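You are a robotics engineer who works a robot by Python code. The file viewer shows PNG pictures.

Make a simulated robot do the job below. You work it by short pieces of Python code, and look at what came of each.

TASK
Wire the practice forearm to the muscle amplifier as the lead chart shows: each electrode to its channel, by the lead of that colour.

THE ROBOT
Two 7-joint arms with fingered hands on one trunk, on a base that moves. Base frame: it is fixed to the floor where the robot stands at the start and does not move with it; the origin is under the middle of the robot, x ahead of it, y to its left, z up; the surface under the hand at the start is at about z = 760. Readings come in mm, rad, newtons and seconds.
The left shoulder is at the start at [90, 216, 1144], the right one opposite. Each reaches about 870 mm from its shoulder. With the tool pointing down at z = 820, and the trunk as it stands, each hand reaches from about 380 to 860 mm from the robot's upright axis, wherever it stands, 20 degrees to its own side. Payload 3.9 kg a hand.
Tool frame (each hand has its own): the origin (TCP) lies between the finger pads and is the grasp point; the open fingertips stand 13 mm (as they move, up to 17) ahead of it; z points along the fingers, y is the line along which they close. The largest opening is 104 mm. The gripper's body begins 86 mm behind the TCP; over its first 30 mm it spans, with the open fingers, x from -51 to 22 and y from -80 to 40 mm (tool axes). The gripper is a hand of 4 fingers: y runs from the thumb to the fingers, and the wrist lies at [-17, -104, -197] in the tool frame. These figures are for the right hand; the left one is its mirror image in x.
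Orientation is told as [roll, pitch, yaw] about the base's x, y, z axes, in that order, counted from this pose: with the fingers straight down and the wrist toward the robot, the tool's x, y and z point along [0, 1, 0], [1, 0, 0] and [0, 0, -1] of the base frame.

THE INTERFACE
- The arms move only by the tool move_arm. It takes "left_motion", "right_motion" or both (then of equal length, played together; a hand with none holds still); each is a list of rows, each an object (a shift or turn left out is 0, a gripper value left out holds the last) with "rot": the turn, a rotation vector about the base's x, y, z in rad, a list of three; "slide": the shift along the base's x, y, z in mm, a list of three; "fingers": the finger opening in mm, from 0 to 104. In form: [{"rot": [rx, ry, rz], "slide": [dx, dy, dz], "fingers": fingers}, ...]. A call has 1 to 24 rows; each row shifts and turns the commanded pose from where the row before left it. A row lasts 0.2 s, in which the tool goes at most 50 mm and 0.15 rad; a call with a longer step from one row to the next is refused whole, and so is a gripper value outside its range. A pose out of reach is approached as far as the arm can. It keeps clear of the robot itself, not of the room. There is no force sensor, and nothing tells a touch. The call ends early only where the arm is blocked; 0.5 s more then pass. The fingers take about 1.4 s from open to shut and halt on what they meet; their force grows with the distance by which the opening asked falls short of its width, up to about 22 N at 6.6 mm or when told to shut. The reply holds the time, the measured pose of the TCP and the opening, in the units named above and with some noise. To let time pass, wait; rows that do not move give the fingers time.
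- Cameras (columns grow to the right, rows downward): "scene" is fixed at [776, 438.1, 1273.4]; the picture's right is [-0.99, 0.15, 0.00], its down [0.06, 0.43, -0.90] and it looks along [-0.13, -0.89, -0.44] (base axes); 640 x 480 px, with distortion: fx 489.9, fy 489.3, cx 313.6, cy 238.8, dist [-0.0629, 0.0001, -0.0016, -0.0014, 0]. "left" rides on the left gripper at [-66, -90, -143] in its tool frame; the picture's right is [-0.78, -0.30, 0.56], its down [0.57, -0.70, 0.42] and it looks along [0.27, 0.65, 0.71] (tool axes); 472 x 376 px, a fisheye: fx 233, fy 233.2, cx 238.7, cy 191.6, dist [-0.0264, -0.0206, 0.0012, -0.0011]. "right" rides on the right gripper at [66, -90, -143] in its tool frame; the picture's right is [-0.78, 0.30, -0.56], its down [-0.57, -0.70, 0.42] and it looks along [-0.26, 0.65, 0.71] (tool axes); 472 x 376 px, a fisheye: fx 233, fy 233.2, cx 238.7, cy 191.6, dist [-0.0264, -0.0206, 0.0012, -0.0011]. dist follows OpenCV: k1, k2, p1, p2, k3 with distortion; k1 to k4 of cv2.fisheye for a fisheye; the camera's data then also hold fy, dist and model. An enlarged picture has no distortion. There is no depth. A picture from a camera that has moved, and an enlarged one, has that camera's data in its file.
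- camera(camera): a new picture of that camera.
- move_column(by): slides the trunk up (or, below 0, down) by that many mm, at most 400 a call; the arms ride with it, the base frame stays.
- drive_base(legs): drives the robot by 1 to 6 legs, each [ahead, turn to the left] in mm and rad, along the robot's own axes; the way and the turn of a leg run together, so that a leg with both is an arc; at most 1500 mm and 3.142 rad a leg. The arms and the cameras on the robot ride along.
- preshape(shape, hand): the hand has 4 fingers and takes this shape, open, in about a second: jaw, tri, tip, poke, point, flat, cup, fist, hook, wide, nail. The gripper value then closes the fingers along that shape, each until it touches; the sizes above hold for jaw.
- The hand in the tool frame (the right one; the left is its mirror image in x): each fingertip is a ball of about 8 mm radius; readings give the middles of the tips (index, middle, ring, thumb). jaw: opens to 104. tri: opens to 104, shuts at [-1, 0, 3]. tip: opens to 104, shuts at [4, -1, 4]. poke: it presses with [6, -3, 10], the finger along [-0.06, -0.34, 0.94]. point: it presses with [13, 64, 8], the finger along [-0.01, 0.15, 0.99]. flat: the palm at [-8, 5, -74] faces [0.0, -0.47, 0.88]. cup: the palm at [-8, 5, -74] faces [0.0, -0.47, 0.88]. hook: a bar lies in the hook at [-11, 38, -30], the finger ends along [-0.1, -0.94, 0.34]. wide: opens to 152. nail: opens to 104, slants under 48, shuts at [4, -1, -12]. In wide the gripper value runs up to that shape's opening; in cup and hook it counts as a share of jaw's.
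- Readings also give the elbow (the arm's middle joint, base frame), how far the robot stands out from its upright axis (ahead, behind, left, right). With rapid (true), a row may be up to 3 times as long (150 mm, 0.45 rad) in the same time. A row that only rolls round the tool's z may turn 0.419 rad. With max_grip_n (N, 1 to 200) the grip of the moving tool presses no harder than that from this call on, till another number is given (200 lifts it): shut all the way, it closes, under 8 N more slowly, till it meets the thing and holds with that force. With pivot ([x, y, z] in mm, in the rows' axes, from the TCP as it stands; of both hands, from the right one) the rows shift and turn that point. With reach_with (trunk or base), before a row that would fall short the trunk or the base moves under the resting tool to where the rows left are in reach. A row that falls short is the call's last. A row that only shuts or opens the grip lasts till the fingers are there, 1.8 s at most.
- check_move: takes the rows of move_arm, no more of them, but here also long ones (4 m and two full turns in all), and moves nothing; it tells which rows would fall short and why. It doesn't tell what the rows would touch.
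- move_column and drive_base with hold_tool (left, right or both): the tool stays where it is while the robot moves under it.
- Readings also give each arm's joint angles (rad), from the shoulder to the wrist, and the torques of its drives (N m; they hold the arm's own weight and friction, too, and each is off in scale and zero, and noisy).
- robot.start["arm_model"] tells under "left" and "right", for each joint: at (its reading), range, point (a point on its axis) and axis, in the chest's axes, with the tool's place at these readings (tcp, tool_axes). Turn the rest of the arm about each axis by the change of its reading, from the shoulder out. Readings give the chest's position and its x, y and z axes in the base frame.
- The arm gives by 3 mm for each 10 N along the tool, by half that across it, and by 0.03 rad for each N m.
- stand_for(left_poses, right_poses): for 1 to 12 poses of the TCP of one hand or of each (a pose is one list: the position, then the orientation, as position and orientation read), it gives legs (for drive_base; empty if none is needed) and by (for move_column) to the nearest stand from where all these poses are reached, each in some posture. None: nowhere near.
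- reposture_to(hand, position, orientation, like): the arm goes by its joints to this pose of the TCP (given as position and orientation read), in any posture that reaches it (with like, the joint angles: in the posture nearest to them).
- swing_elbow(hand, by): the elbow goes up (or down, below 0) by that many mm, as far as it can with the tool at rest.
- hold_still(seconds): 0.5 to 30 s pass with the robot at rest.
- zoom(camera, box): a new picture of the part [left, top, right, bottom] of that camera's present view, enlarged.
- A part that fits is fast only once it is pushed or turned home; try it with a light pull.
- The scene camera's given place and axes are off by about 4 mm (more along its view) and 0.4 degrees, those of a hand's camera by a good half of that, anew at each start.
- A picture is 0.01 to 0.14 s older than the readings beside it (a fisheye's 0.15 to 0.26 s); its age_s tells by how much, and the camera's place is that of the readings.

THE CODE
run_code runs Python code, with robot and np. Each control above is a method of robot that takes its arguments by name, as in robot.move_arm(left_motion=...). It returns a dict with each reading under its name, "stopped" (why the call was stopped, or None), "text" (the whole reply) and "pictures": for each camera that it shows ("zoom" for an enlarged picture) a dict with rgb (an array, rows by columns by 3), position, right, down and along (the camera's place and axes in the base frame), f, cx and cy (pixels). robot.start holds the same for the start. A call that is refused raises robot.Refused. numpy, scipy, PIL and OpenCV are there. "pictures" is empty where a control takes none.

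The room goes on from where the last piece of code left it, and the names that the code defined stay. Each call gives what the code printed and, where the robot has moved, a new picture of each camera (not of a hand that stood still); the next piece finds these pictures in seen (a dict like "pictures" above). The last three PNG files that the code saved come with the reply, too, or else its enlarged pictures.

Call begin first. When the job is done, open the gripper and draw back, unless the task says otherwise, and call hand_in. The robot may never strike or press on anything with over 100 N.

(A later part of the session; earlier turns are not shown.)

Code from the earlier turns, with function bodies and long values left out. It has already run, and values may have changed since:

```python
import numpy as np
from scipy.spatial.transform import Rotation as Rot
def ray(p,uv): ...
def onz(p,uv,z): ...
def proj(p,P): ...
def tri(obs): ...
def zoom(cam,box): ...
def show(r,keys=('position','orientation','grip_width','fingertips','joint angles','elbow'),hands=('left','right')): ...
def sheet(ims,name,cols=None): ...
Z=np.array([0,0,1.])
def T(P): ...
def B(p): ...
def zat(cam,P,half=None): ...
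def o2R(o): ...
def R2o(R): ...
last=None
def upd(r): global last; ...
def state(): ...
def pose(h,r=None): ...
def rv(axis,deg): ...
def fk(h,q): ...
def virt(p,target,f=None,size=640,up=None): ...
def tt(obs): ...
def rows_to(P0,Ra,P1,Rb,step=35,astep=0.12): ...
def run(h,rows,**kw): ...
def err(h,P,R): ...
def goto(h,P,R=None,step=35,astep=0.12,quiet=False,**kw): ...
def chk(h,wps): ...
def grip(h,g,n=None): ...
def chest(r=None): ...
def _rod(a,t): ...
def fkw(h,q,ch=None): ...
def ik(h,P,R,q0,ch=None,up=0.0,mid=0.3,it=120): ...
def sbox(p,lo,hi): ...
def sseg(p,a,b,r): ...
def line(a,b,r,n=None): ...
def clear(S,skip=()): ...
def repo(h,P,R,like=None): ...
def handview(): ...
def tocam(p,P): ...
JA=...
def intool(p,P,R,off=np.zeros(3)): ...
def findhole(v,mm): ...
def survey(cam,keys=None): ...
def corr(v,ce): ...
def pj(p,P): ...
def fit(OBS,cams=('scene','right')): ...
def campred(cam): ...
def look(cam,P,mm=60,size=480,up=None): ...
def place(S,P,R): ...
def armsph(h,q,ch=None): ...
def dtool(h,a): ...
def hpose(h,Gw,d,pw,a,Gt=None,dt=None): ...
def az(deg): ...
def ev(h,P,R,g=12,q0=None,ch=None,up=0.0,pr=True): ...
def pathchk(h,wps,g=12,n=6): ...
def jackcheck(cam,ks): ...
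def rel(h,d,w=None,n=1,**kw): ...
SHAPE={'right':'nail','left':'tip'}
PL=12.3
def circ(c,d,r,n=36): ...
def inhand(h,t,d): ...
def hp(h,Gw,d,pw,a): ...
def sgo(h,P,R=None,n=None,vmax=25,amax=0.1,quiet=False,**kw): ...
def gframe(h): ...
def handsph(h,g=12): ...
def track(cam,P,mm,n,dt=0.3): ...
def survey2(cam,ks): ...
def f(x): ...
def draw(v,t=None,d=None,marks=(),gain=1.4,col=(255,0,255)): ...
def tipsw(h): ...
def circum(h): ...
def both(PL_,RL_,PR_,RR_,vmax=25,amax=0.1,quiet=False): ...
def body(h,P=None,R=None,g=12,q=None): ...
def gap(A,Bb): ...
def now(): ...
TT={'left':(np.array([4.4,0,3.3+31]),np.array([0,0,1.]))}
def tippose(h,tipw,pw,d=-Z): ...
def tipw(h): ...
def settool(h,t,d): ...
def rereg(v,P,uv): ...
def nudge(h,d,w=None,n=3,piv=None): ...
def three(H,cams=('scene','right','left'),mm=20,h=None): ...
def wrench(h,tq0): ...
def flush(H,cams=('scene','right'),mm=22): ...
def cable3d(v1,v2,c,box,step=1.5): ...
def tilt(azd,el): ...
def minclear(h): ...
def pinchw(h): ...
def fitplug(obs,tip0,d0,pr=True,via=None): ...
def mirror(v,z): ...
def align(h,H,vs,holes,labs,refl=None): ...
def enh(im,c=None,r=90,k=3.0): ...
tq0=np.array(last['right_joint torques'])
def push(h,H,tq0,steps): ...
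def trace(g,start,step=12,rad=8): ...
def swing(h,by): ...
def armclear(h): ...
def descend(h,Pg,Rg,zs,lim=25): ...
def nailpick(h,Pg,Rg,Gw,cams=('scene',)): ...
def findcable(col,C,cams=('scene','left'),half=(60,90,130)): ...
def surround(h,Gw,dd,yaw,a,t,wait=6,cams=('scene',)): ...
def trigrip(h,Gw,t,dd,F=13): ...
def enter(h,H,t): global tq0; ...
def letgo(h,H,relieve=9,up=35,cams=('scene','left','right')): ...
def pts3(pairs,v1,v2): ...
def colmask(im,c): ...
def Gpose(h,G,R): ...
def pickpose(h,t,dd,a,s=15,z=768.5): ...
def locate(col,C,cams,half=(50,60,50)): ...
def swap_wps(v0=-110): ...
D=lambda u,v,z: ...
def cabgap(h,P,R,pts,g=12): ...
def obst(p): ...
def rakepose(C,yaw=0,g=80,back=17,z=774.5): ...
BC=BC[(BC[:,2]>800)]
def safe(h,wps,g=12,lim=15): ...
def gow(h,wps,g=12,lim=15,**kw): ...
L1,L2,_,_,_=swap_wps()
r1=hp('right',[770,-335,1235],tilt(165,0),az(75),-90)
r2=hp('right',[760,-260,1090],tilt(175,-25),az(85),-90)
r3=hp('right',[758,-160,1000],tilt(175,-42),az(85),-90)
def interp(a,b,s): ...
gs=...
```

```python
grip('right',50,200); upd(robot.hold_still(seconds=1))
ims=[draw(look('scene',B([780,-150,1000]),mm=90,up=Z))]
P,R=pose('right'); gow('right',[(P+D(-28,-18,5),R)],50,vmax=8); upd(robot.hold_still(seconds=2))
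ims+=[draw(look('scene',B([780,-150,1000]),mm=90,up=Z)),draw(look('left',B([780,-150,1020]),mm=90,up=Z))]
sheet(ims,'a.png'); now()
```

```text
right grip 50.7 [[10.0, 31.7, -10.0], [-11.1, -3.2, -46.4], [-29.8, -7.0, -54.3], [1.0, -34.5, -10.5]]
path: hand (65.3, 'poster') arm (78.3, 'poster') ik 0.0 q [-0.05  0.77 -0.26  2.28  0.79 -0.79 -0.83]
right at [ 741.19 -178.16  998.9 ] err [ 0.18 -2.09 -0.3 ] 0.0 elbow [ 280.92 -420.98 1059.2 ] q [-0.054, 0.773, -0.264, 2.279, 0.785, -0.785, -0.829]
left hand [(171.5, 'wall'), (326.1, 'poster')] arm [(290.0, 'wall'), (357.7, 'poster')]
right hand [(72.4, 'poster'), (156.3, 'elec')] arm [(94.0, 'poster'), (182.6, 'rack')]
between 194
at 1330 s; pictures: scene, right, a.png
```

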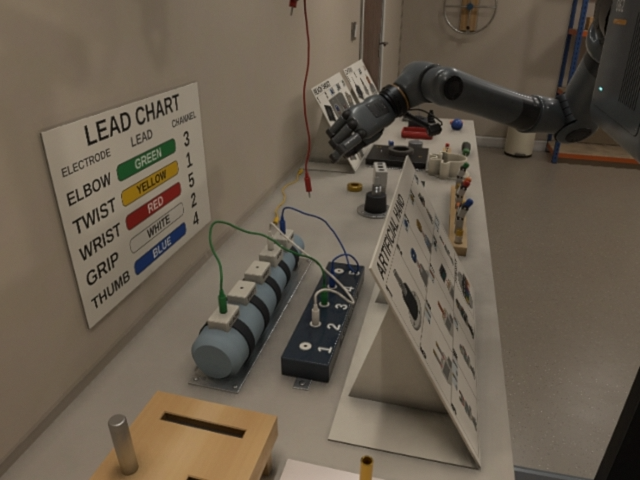

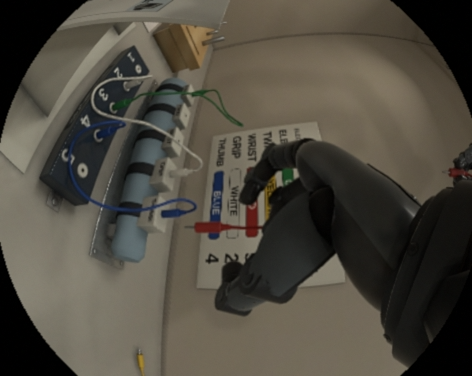

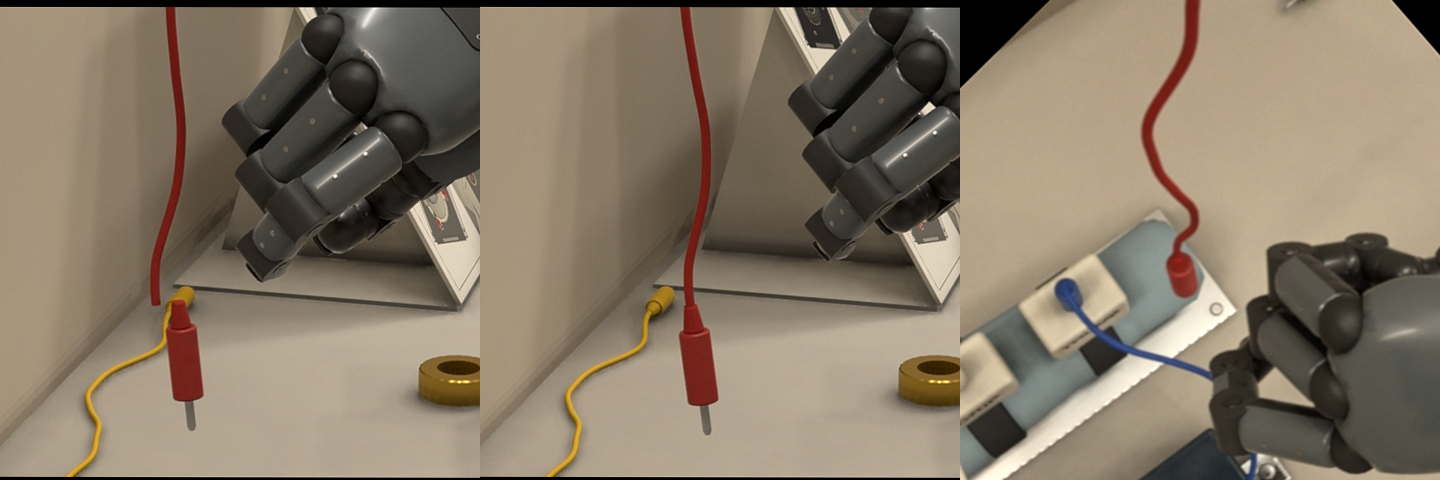

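```python
P,R=pose('right')
gow('right',[(P+D(0,-110,20),R)],50,vmax=15)
upd(robot.preshape(shape='tri',hand='right')); SHAPE['right']='tri'; grip('right',30,200)
S1=hp('right',[868,-222,1005],-Z,az(60),15); Sm=hp('right',[820,-290,1020],-Z,az(68),-5)
gow('right',[Sm,S1],30); swing('right',50); upd(robot.hold_still(seconds=25)); now()
C=locate('red',B([790,-145,960]),('scene','right')); print(T(C))
vs=[look(c,C,mm=45,up=Z) for c in ('scene','right')]
sheet([draw(v) for v in vs],'a.png')
```

```text
path: hand (79.7, 'poster') arm (108.4, 'poster') ik 0.0 q [-0.18  0.99  0.05  2.21  1.31 -0.74 -1.12]
right at [ 740.62 -289.76 1017.2 ] err [0.57 1.6  1.5 ] 0.0 elbow [ 249.39 -466.01 1108.8 ] q [-0.185, 0.976, 0.061, 2.213, 1.307, -0.754, -1.127]
right grip 29.9 [[9.1, 22.4, 3.8], [-10.9, 23.2, 4.8], [-29.8, -7.0, -54.3], [-0.1, -24.1, 3.9]]
path: hand (83.7, 'wall') arm (124.6, 'wall') ik 0.0 q [ 0.97  0.74 -0.55  1.03  1.63 -1.43 -0.69]
right at [ 818.96 -291.97 1025.4 ] err [-0.94  1.15 -1.72] 0.52 elbow [ 437.79 -438.76 1158.8 ] q [0.607, 0.977, -0.33, 1.585, 1.51, -1.349, -0.813]
right at [ 867.28 -221.08 1008.1 ] err [-0.19 -2.14  0.88] 0.4 elbow [ 517.5  -356.01 1176.  ] q [0.941, 0.7, -0.459, 1.042, 1.552, -1.466, -0.688]
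right elbow [ 522.53 -377.61 1224.  ] [1.079, 0.86, -0.85, 1.04, 1.897, -1.293, -0.719] (83.6, 'wall')
left hand [(171.9, 'wall'), (325.6, 'poster')] arm [(290.0, 'wall'), (357.1, 'poster')]
right hand [(83.6, 'wall'), (164.8, 'elec')] arm [(124.3, 'wall'), (244.6, 'poster')]
between 125
[ 788. -145.  950.]
at 1366 s; pictures: scene, right, a.png
```

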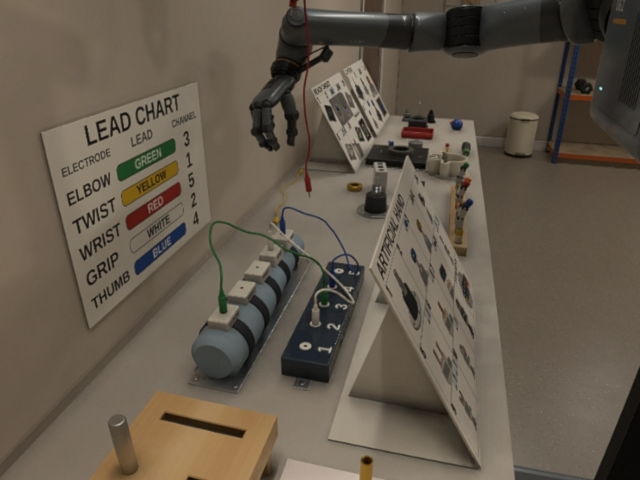

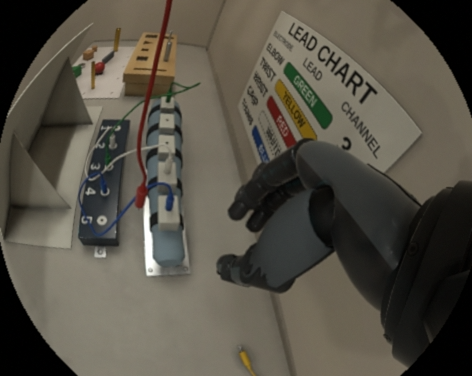

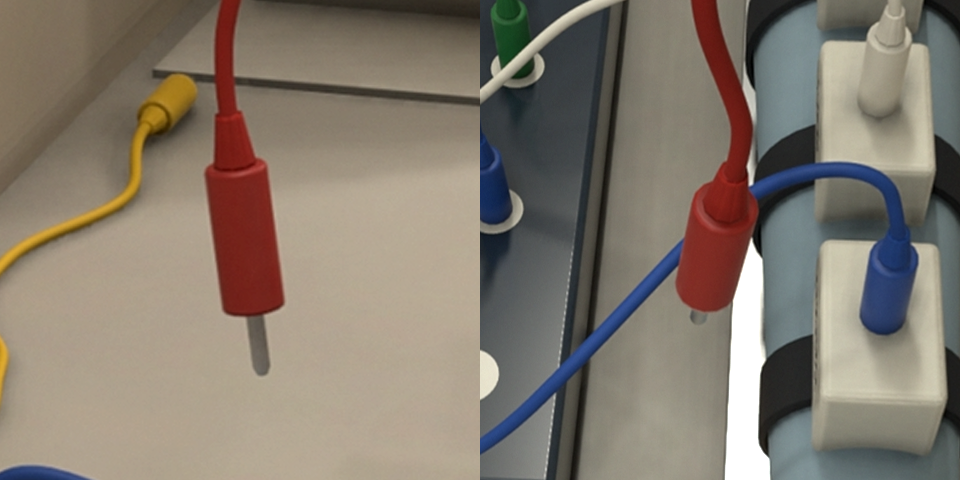

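```python
t,dd=fitplug([(vs[0],{'tip':(261,367),'face':(253,307),'rear':(236,167),'relief':(230,116)}),(vs[1],{'tip':(219,315),'face':(226,284),'rear':(247,203),'relief':(254,173)})],C-Z*25,-Z)
Gw=t-dd*(PL+19); Pq,Rq=hpose('right',Gw,dd,az(60),18); xi=Rq@gframe('right')[3]
print(gap(body('right',Pq,Rq),body('left')),safe('right',[(Pq-xi*40+Z*20,Rq),(Pq,Rq)],30),cabgap('right',Pq-xi*40+Z*25,Rq,BC,30))
vs=surround('right',Gw-xi*2.6,dd,60,18,t,wait=8); P,R=pose('right'); print('plug in tool',R.T@(Gw-P))
```

```text
fit res [ 0.2 -0.1  0.1 -0.2  0.   0.3 -0.1  0.3  0.2 -0.1  0.2 -0.1 -0.1  0.3 -0.  -0. ] tip [ 784.05 -146.42  924.49] dir [-0.13 -0.   -0.99] 
path: hand (86.1, 'elec') arm (126.2, 'wall') ik 0.0 q [ 0.91  0.88 -0.86  1.37  1.86 -1.23 -0.44]
95.81432823608085 True (np.float64(60.4), array([ 818., -102.,  918.]))
path: hand (85.0, 'elec') arm (125.2, 'wall') ik 0.0 q [ 0.92  0.88 -0.86  1.36  1.86 -1.23 -0.45]
right at [ 823.57 -170.94  969.4 ] err [0.56 1.26 1.1 ] 0.44 elbow [ 521.88 -373.64 1201.9 ] q [1.04, 0.836, -0.929, 1.141, 1.941, -1.281, -0.56]
right at [ 789.64 -147.75  960.9 ] err [ 0.31 -1.16 -2.4 ] 0.33 elbow [ 502.   -395.51 1194.6 ] q [0.965, 0.904, -0.934, 1.356, 1.922, -1.199, -0.454]
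left hand [(172.0, 'wall'), (325.6, 'poster')] arm [(290.5, 'wall'), (355.9, 'poster')]
right hand [(88.0, 'elec'), (100.0, 'arm')] arm [(177.1, 'wall'), (192.2, 'poster')]
between 95
plug in tool [1.38 1.23 6.37]
at 1378 s; pictures: scene, right, a.png
```

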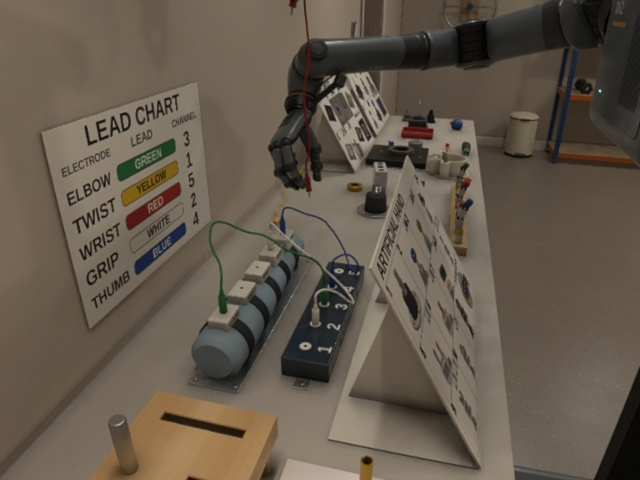

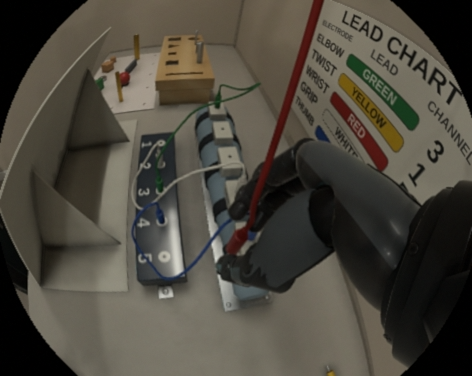

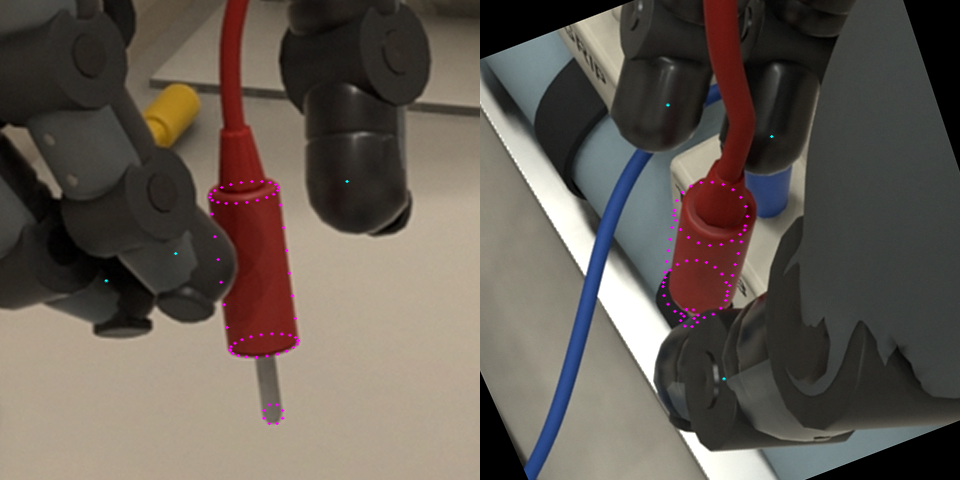

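```python
nudge('right',-xi*2.1+dd*1.5); upd(robot.hold_still(seconds=5))
vs=[look(c,Gw,mm=40,up=Z) for c in ('scene','right')]
pre=[draw(v,t,dd,tipsw('right')) for v in vs]
ims=trigrip('right',Gw,t,dd); sheet(pre+ims,'a.png',2)
```

```text
moved [-0.12  0.27 -2.6 ] asked [ 1.44 -1.   -2.35]
right grip 4.5 [[7.0, 8.6, 4.2], [-10.9, 7.2, 3.5], [-30.0, -6.7, -55.5], [-0.2, -13.3, 3.4]]
right grip 4.1 [[6.9, 8.2, 5.1], [-11.2, 6.3, 2.8], [-30.2, -5.1, -63.1], [0.0, -12.4, 2.1]]
[[6.9, 8.3, 5.4], [-11.2, 6.3, 2.8], [-30.0, -5.2, -63.7], [0.0, -12.4, 2.1]] (array([-1.29, -0.47]), np.float64(12.000196325078454), array([ 47., 146., -84.]))
at 1389 s; pictures: scene, right, a.png
```

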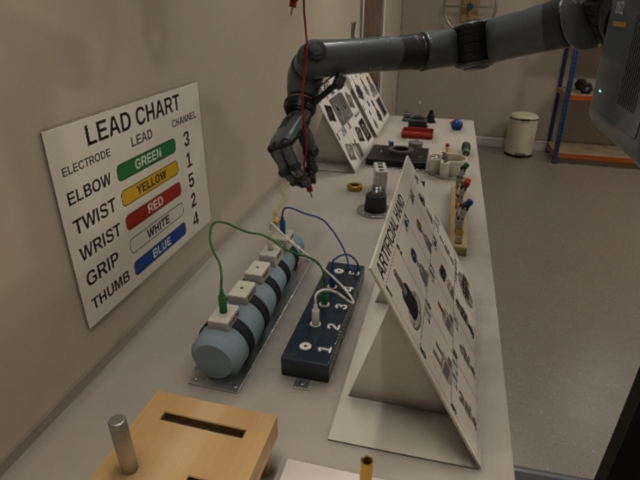

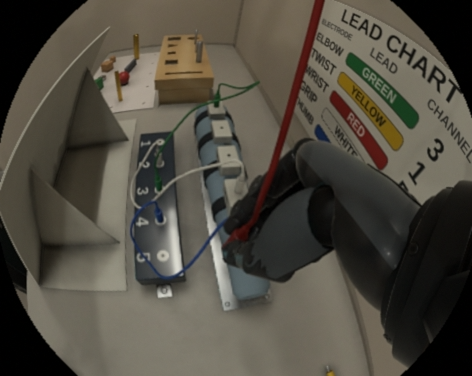

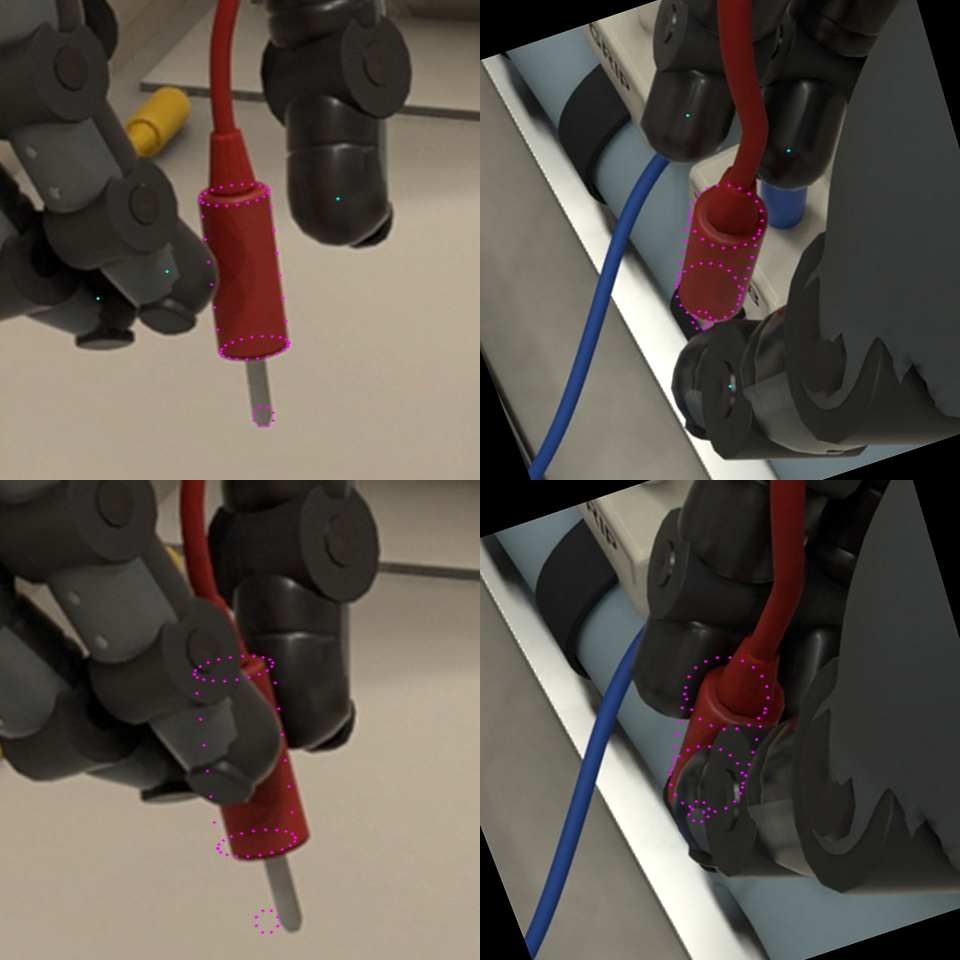

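```python
H5=B(JA[5])
TT['right']=(np.array([-4.5,-1.5,34.]),np.array([-0.18,-0.06,0.982])); TT['left']=(np.array([3,-4,35.]),np.array([0.15,-0.1,0.983]))
La=hp('left',[770,-10,1190],-Z,az(-62),5); Lb=hp('left',[735,70,1060],-Z,az(-80),5)
Ra_=hp('right',[770,-140,990],-Z,az(68),15); Rb=tippose('right',H5+D(8,0,140),az(88))
gs=[round(gap(body('left',*interp(a0,a1,s)),body('right',*interp(b0,b1,s)))) for a0,a1,b0,b1 in ((pose('left'),La,pose('right'),Ra_),(La,Lb,Ra_,Rb)) for s in (0.25,0.5,0.75,1)]; print(gs,np.linalg.norm(La[0]-Ra_[0]),np.linalg.norm(Lb[0]-Rb[0]))
if safe('left',[La,Lb]) and safe('right',[Ra_,Rb]) and min(gs)>50:
    both(*La,*Ra_,vmax=15); both(*Lb,*Rb,vmax=12); upd(robot.hold_still(seconds=1)); now()
    t,dd=tipw('right'); vs=[look(c,t+Z*12,mm=28,up=Z) for c in ('scene','left','right')]
    sheet([draw(v,t,dd) for v in vs],'a.png'); print(circum('left'),circum('right'))
```

```text
[93, 96, 107, 123, 114, 102, 97, 97] 239.69263824890254 193.4215279825733
path: hand (128.4, 'poster') arm (230.0, 'poster') ik 0.0 q [ 1.51  1.16 -1.45  1.87  2.12 -0.86 -0.55]
path: hand (91.9, 'elec') arm (154.0, 'poster') ik 0.0 q [ 0.86  0.96 -0.87  1.72  1.87 -1.19 -0.76]
left at [ 768.2   -10.01 1192.7 ] err [0.33 0.93 1.19] 0.2 elbow [ 499.09  331.82 1459.1 ] q [2.103, 0.972, -1.817, 1.733, 2.342, -0.717, -0.164]
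right at [ 769.67 -141.36  993.6 ] err [-0.4   0.03  0.38] 0.14 elbow [ 479.22 -422.92 1214.3 ] q [0.93, 1.035, -0.906, 1.623, 1.876, -1.122, -0.504]
left at [ 735.4    71.16 1064.7 ] err [-1.52  0.17 -0.81] 0.26 elbow [ 499.44  389.34 1388.7 ] q [1.792, 1.122, -1.782, 1.829, 2.389, -0.733, -0.723]
right at [719.81 -96.88 970.  ] err [ 0.74 -0.29 -0.14] 0.22 elbow [ 481.54 -416.76 1193.6 ] q [0.895, 0.983, -0.925, 1.724, 1.895, -1.161, -0.768]
left hand [(130.1, 'poster'), (204.2, 'elec')] arm [(240.9, 'poster'), (268.9, 'wall')]
right hand [(105.3, 'poster'), (123.2, 'elec')] arm [(156.5, 'poster'), (251.5, 'wall')]
between 97
(array([-0.45, -0.45]), np.float64(11.281417921767172), array([125.,   4., -81.])) (array([-0.67, -0.26]), np.float64(11.430915204165562), array([ 49., 150., -83.]))
at 1398 s; pictures: scene, right, left, a.png
```

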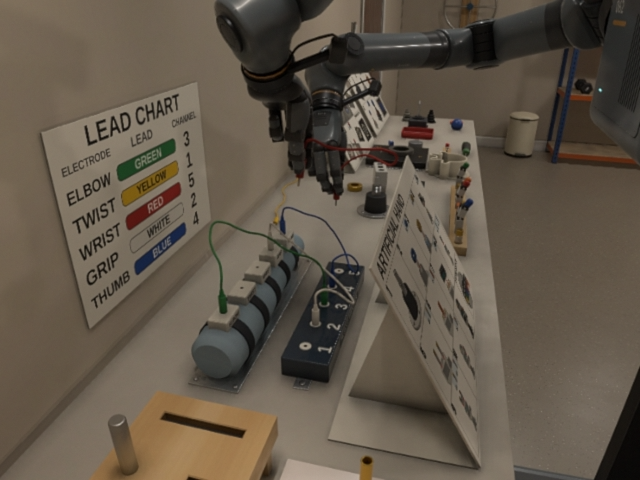

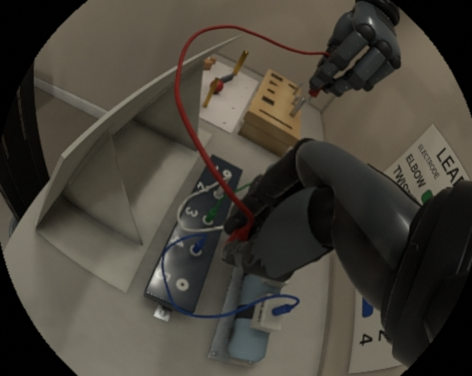

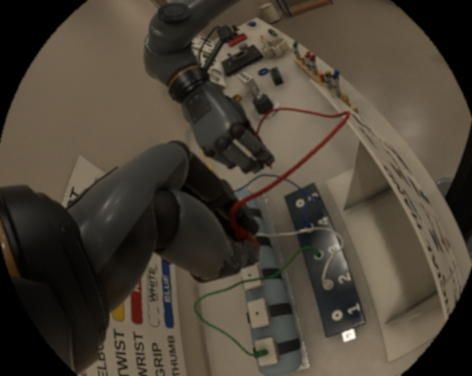

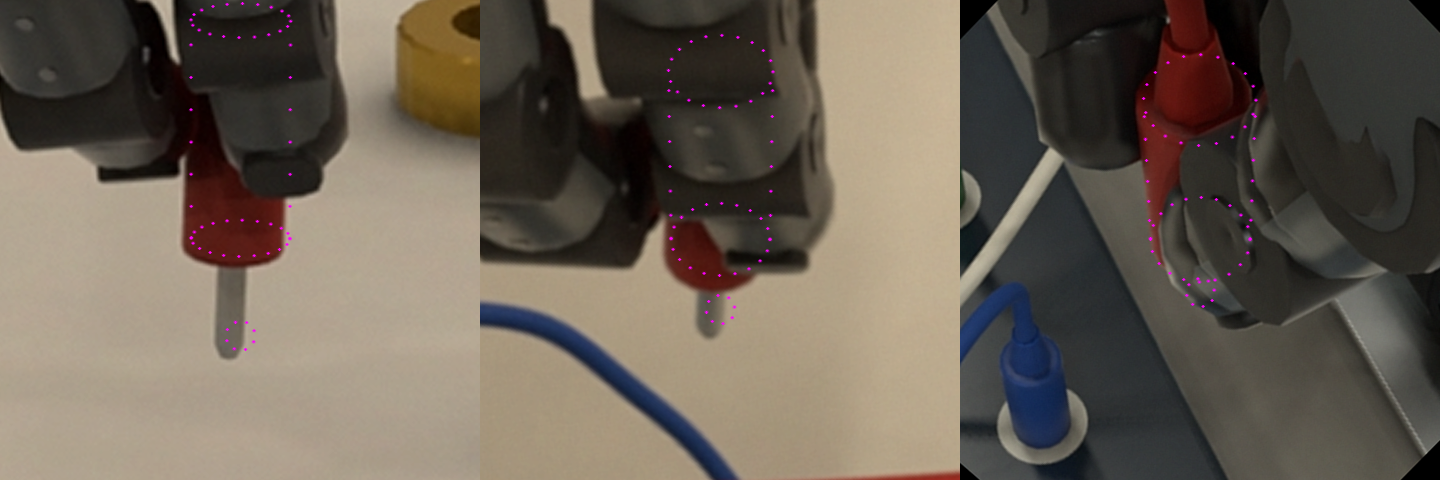

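```python
t,dd=fitplug([(vs[0],{'tip':(229,346),'face':(233,247)}),(vs[1],{'tip':(230,324),'face':(236,252)}),(vs[2],{'rear':(233,97),'relief':(228,35)})],t,dd,via=pinchw('right'))
settool('right',t,dd); YAW=88
gow('right',[tippose('right',H5+D(3,3,85),az(YAW))],vmax=10)
ims=[draw(look(c,H5+D(-30,60,150),mm=170,up=Z)) for c in ('scene','left')]
P,R=pose('left'); gow('left',[(P+D(5,0,-45),R)],vmax=10)
for dz in (50,16):
    w=tippose('right',H5+D(0,0,dz),az(YAW))
    if pathchk('right',[w])[0][1][0]<35: swing('right',40)
    gow('right',[w],vmax=8); print(minclear('right'),np.linalg.norm(pose('left')[0]-pose('right')[0]))
upd(robot.hold_still(seconds=1))
ims+=[draw(look(c,H5+D(0,30,80),mm=140,up=Z)) for c in ('scene','left')]; sheet(ims,'b.png',4)
vs=three(H5,('scene','right','left'),mm=24,h='right')
```

```text
fit res [ 0.1 -0.   0.   0.1  0.  -0.1 -0.2 -0.  -0.1 -0.1  0.1  0.2  0.5  0.4] tip [719.07 -94.39 935.07] dir [ 0.03  0.02 -1.  ] pinch from face 18.6
in hand: tip [-5.37  0.39 34.61] dir [-0.21 -0.04  0.98]
path: hand (80.9, 'elec') arm (117.1, 'poster') ik 0.0 q [ 0.84  0.9  -0.96  1.63  1.84 -1.14 -0.82]
right at [716.36 -96.98 915.8 ] err [-0.63  1.62 -0.29] 0.18 elbow [ 480.85 -405.04 1172.8 ] q [0.85, 0.906, -0.972, 1.634, 1.847, -1.14, -0.819]
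path: hand (125.1, 'poster') arm (198.9, 'poster') ik 0.0 q [ 1.54  1.09 -1.6   1.8   2.18 -0.75 -0.65]
left at [ 739.64   70.73 1019.7 ] err [0.85 0.25 0.1 ] 0.0 elbow [ 513.14  381.06 1370.7 ] q [1.709, 1.061, -1.801, 1.785, 2.363, -0.668, -0.768]
path: hand (54.6, 'elec') arm (95.7, 'poster') ik 0.0 q [ 0.79  0.86 -0.98  1.58  1.8  -1.11 -0.87]
path: hand (54.6, 'elec') arm (95.7, 'poster') ik 0.0 q [ 0.79  0.86 -0.98  1.58  1.8  -1.11 -0.87]
right at [712.6  -96.89 879.7 ] err [ 0.13 -1.48  0.81] 0.38 elbow [ 476.57 -394.58 1155.1 ] q [0.803, 0.866, -0.993, 1.585, 1.812, -1.1, -0.876]
(54.4, 'elec') 220.2919880522212
path: hand (37.5, 'elec') arm (78.7, 'poster') ik 0.0 q [ 0.77  0.8  -0.99  1.5   1.78 -1.09 -0.93]
path: hand (37.5, 'elec') arm (78.7, 'poster') ik 0.0 q [ 0.77  0.8  -0.99  1.5   1.78 -1.09 -0.93]
right at [713.29 -98.44 848.2 ] err [-0.56  0.08 -1.69] 0.32 elbow [ 480.45 -386.75 1144.5 ] q [0.796, 0.817, -1.031, 1.499, 1.813, -1.075, -0.934]
(37.2, 'elec') 242.5071545336343
at 1407 s; pictures: scene, right, left, b.png, a.png
```

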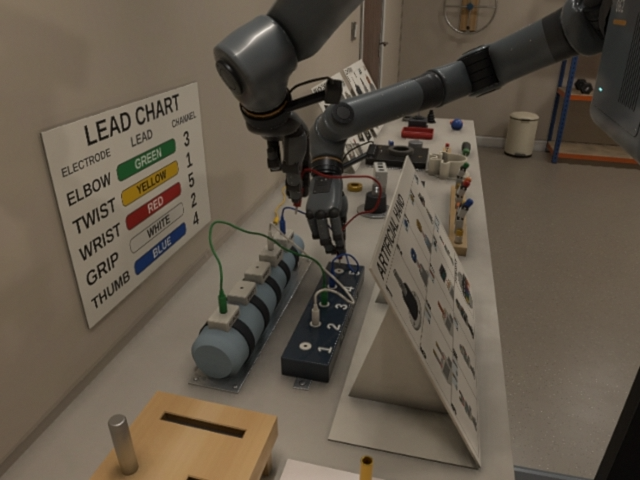

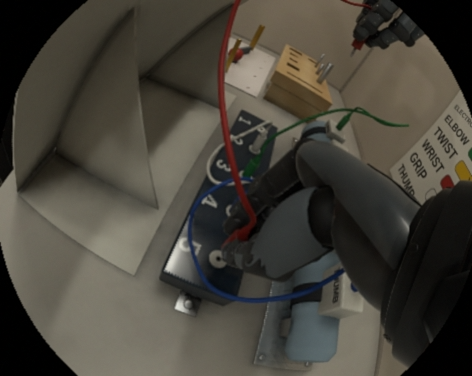

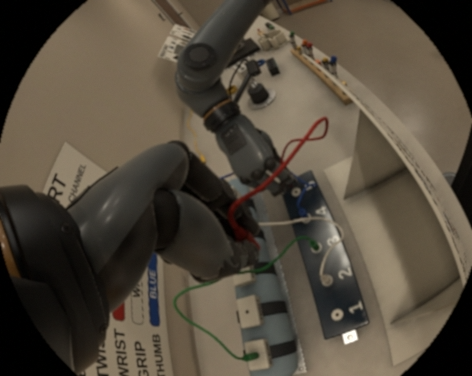

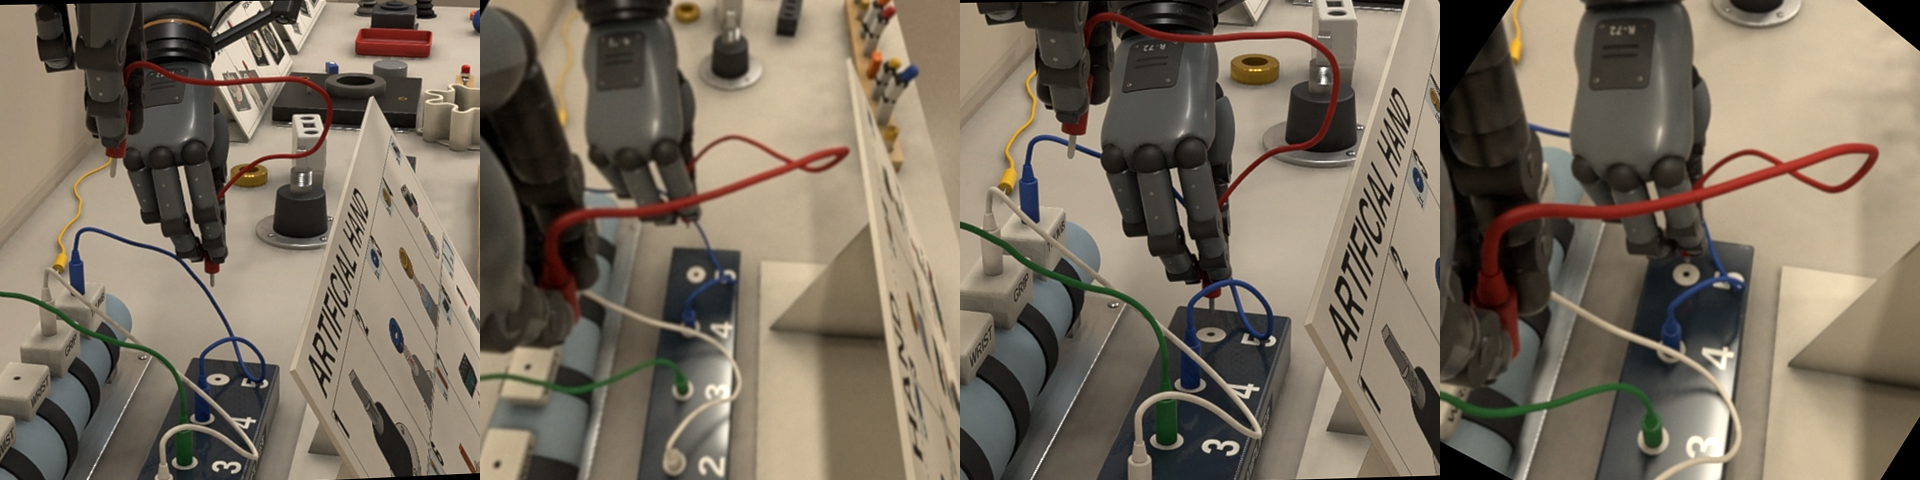

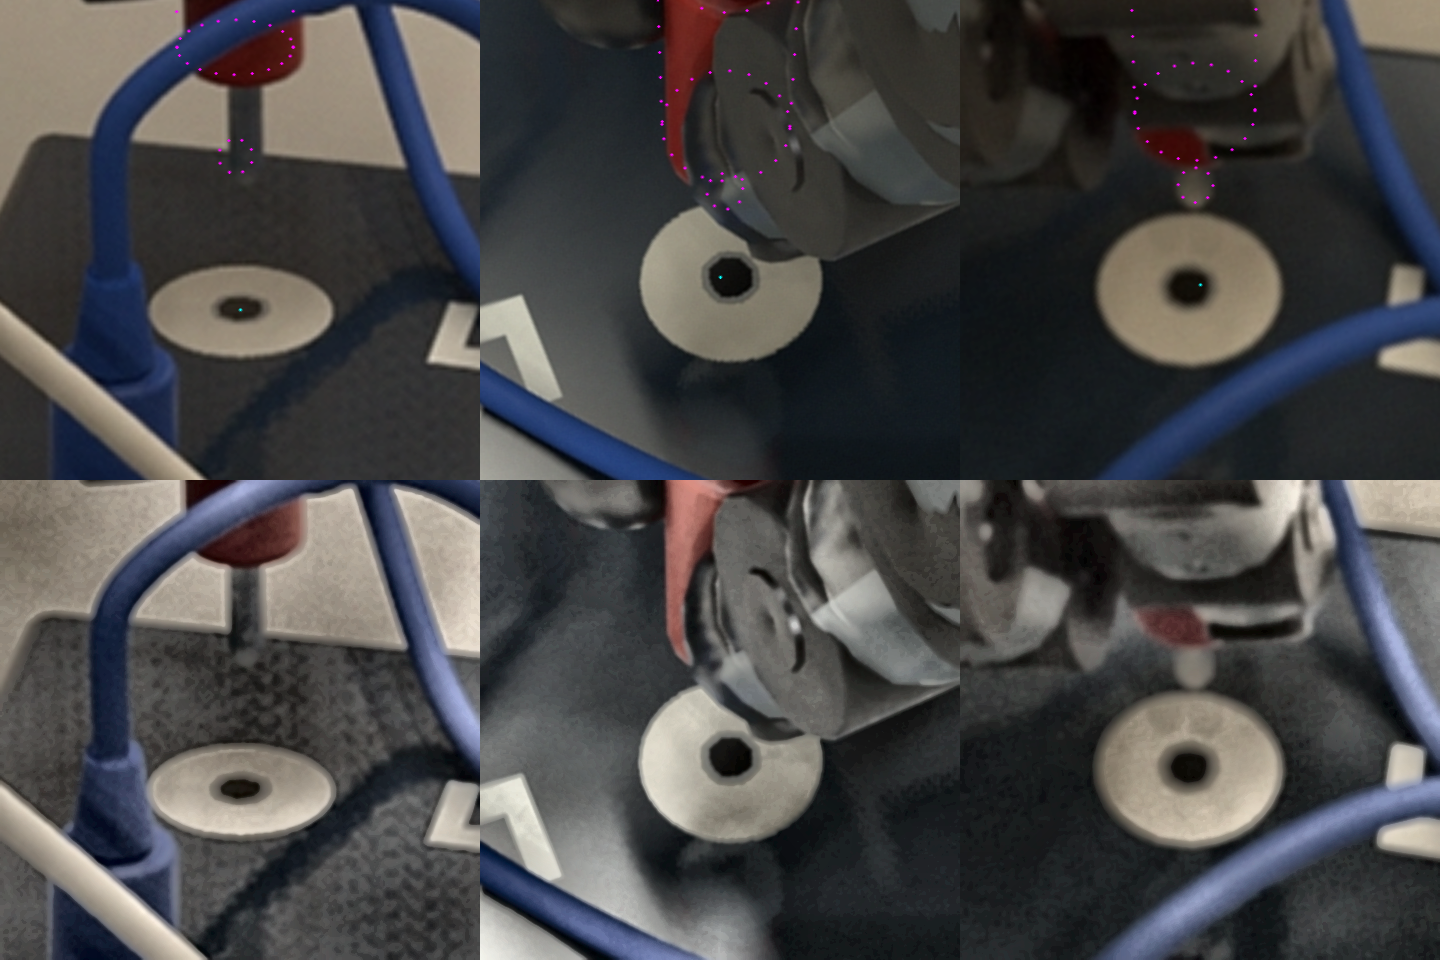

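```python
t,dd=align('right',H5,vs,[(241,308),(250,276),(228,286)],[{'tip':(245,171),'face':(245,58)},{'axis':[(254,30),(253,130)]},{'tip':(235,193),'face':(235,118)}])
nudge('right',H5+Z*5-t,n=4); upd(robot.hold_still(seconds=1))
vs=three(H5,('scene','right','left'),mm=20,h='right')
```

```text
fit res [ 0.2 -0.1  0.   0.1 -0.2  0.1 -0.1  0.  -0.2 -0.   0.7  0.1] tip [710.42 -97.24 811.12] dir [-0.02  0.02 -1.  ] pinch from face 21.0
tip-hole [-0.45 -0.69 15.55] tilt [-0.89  1.4 ]
in hand: tip [-4.92 -0.46 36.79] dir [-0.2  -0.02  0.98]
moved [  0.19   0.3  -11.4 ] asked [  0.45   0.69 -10.55]
at 1410 s; pictures: scene, right, a.png
```

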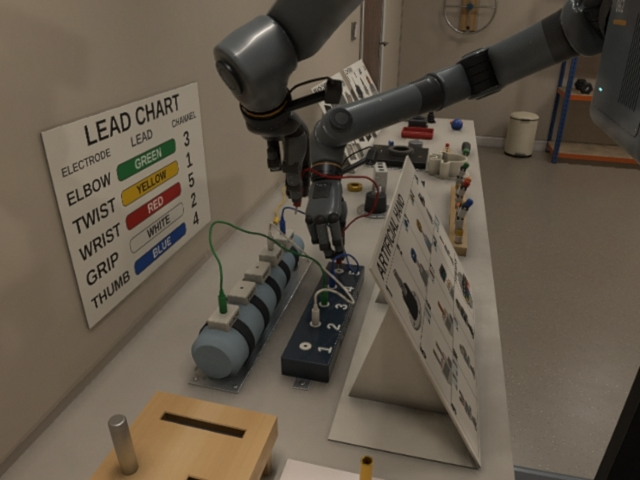

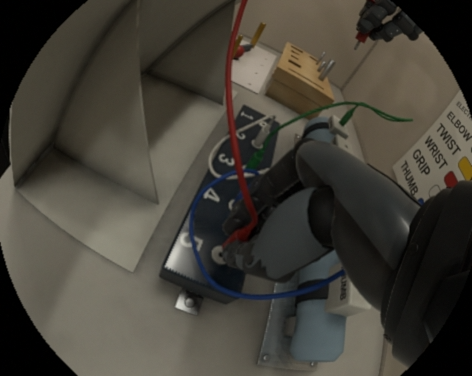

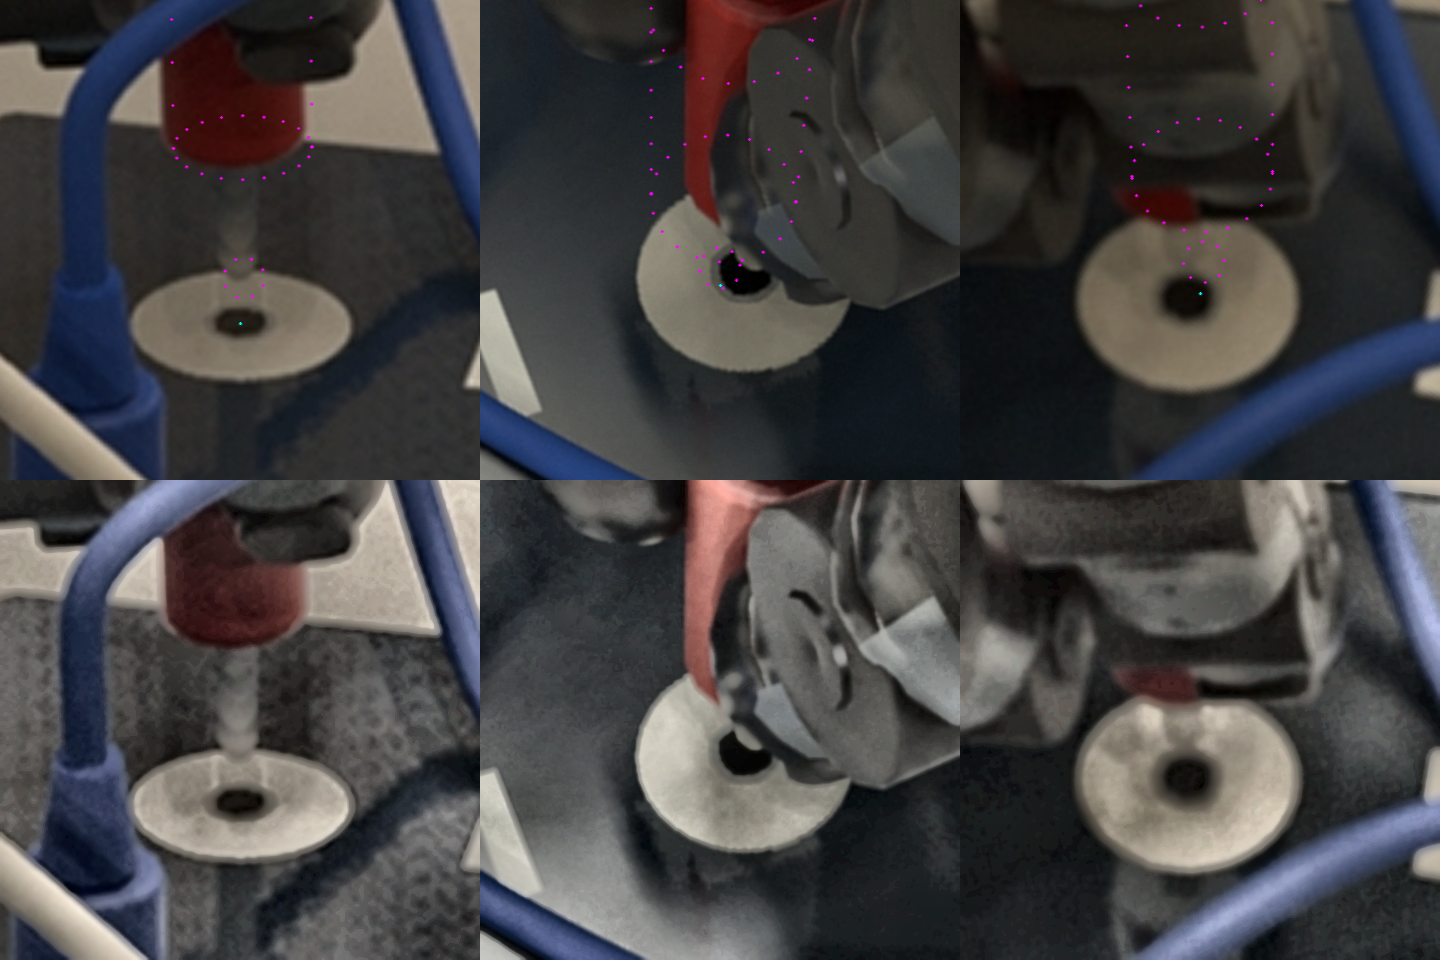

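```python
t,dd=align('right',H5,vs,[(241,322),(264,273),(227,297)],[{'tip':(237,262),'face':(234,132)},{'tip':(275,250),'axis':[(286,60),(283,170)]},{'tip':(223,248)}])
print(enter('right',H5,t))
sheet(flush(H5,('scene','right','left')),'a.png')
```

```text
fit res [-0.  -0.2 -0.1 -0.1 -0.   0.2 -0.2  0.1 -0.1  0.2  0.4  0.1] tip [711.44 -97.61 800.87] dir [-0.03  0.01 -1.  ] pinch from face 20.2
tip-hole [ 0.58 -1.05  5.3 ] tilt [-1.65  0.59]
in hand: tip [-5.47 -0.97 35.47] dir [-0.18 -0.03  0.98]
moved [-0.72  0.89  0.7 ] asked [-0.58  1.05  0.  ]
asked 8.795165761288558 tip [-0.63 -1.04 -2.5 ] F [0.73 0.05 1.84] [[6.9, 7.6, 4.2], [-10.6, 5.4, 3.1], [0.1, -11.7, 2.8]]
(np.float64(-2.50483423871151), np.float64(1.8438537135077504))
at 1414 s; pictures: scene, right, a.png
```

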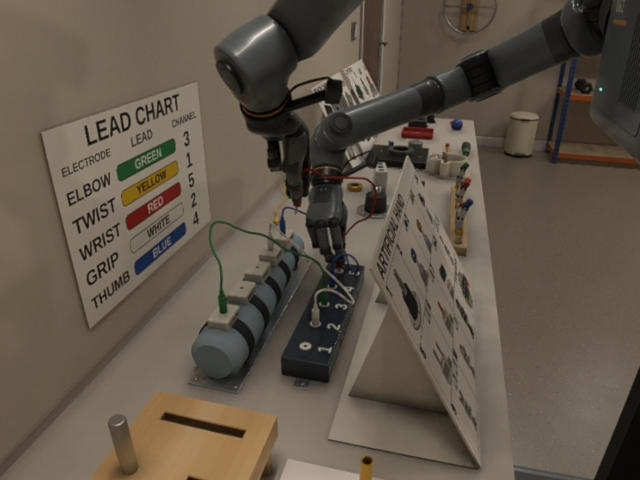

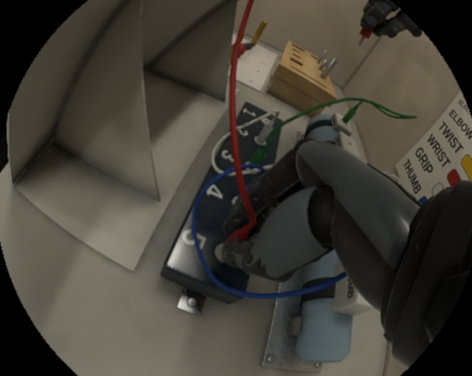

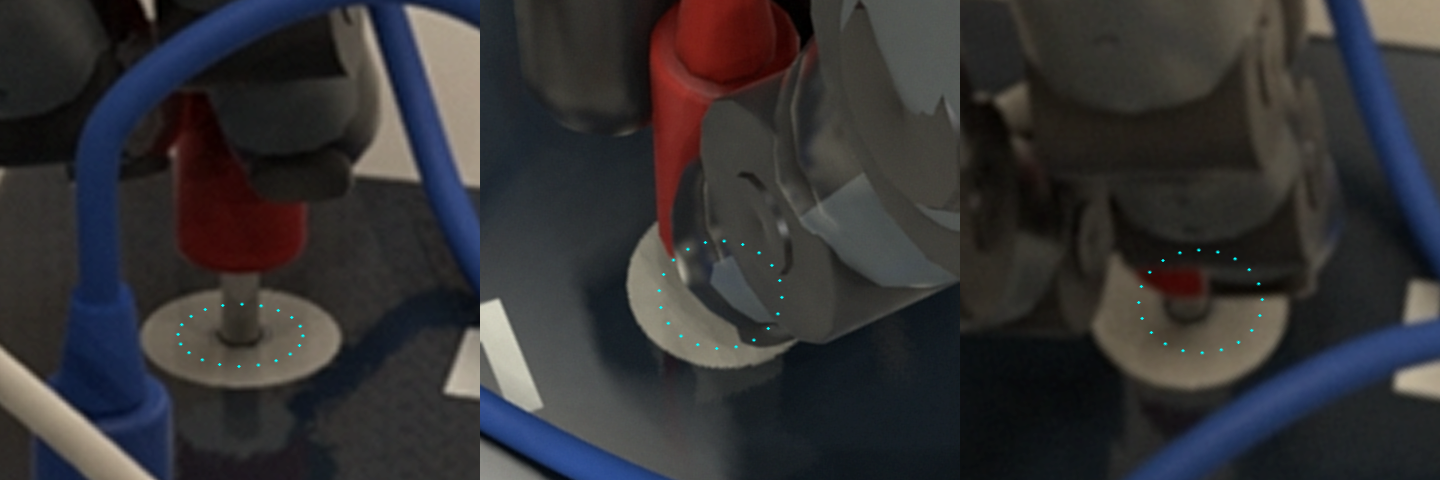

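```python
push('right',H5,tq0,[4,4,3,3,3]); print(minclear('right'))
sheet(flush(H5,('scene','right','left')),'a.png')
```

```text
asked 4 tip [-0.28  0.06 -6.31] F [1.45 0.16 2.48] [[6.9, 7.6, 4.2], [-11.2, 5.4, 2.5], [-0.5, -12.5, 2.0]]
asked 4 tip [-0.25  0.19 -7.81] F [1.06 0.27 6.35] [[6.9, 7.6, 4.2], [-11.2, 5.4, 2.5], [-0.5, -12.5, 2.0]]
asked 3 tip [-0.14  1.44 -9.41] F [ 1.21 -0.28  8.82] [[6.9, 7.6, 4.2], [-11.2, 5.4, 2.5], [-0.5, -12.5, 2.0]]
asked 3 tip [  0.21  -0.22 -14.32] F [ 1.68 -0.54  7.96] [[6.9, 7.6, 4.2], [-11.2, 5.4, 2.5], [-0.4, -12.3, 3.2]]
asked 3 tip [  0.25  -0.04 -14.82] F [ 0.91 -2.7  12.3 ] [[6.9, 7.6, 4.2], [-11.2, 5.4, 2.5], [-0.4, -12.3, 3.2]]
(12.2, 'amp')
at 1421 s; pictures: scene, right, a.png
```

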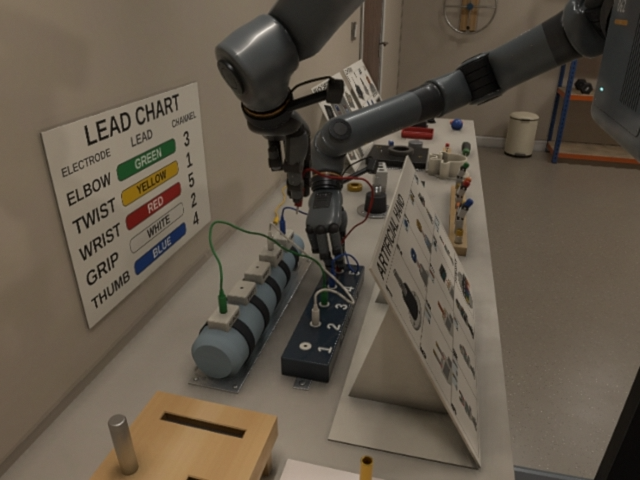

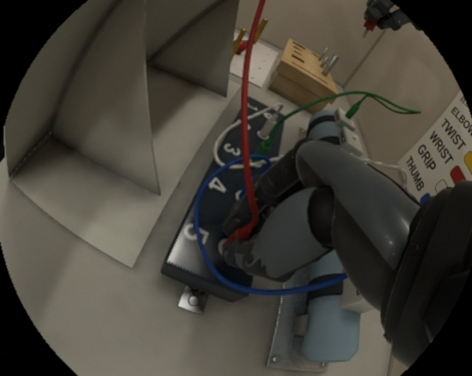

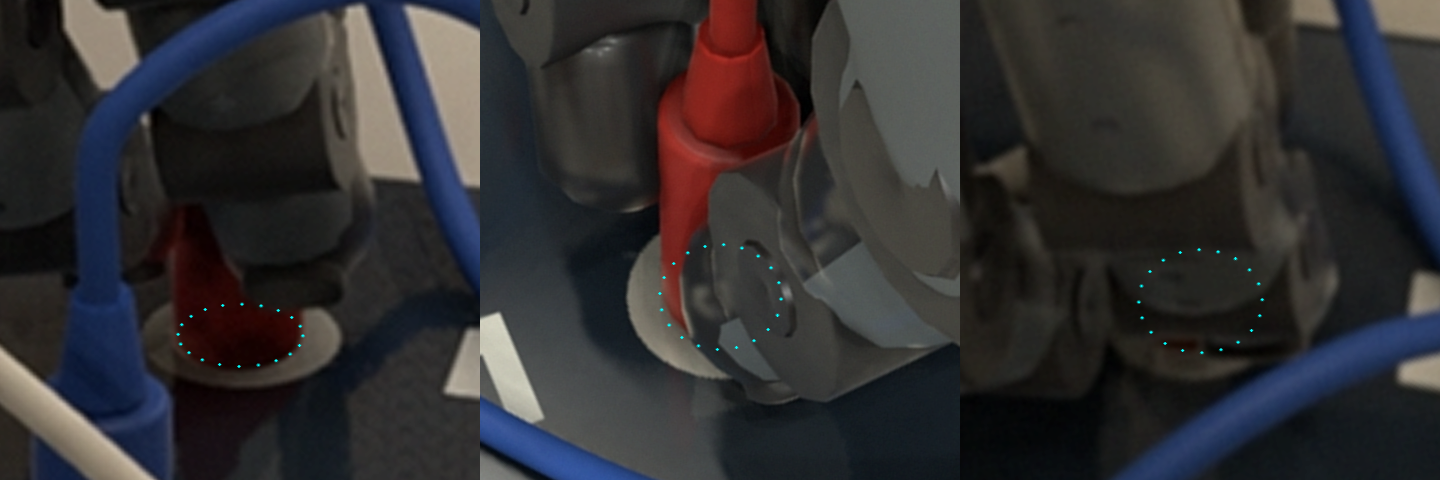

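```python
push('right',H5,tq0,[2]); letgo('right',H5,relieve=9)
```

```text
asked 2 tip [  1.7    1.12 -14.42] F [-0.68 -3.03 15.57] [[6.9, 7.6, 4.2], [-11.2, 5.4, 2.5], [-0.4, -12.3, 3.2]]
asked -9 tip [  0.14  -0.78 -14.02] F [ 2.87 -1.12  0.34] [[6.9, 7.6, 4.2], [-11.2, 5.4, 2.5], [-0.4, -12.3, 3.2]]
right grip 29.9 [[9.5, 20.9, 3.7], [-11.5, 20.5, 3.1], [-30.4, -5.8, -55.6], [0.0, -23.8, 1.3]]
right at [712.62 -97.43 853.  ] err [ 0.41  1.05 -1.2 ] 0.0 elbow [ 484.22 -389.36 1148.6 ] q [0.803, 0.827, -1.035, 1.517, 1.817, -1.073, -0.92]
(39.5, 'elec')
at 1427 s; pictures: scene, right, a.png
```

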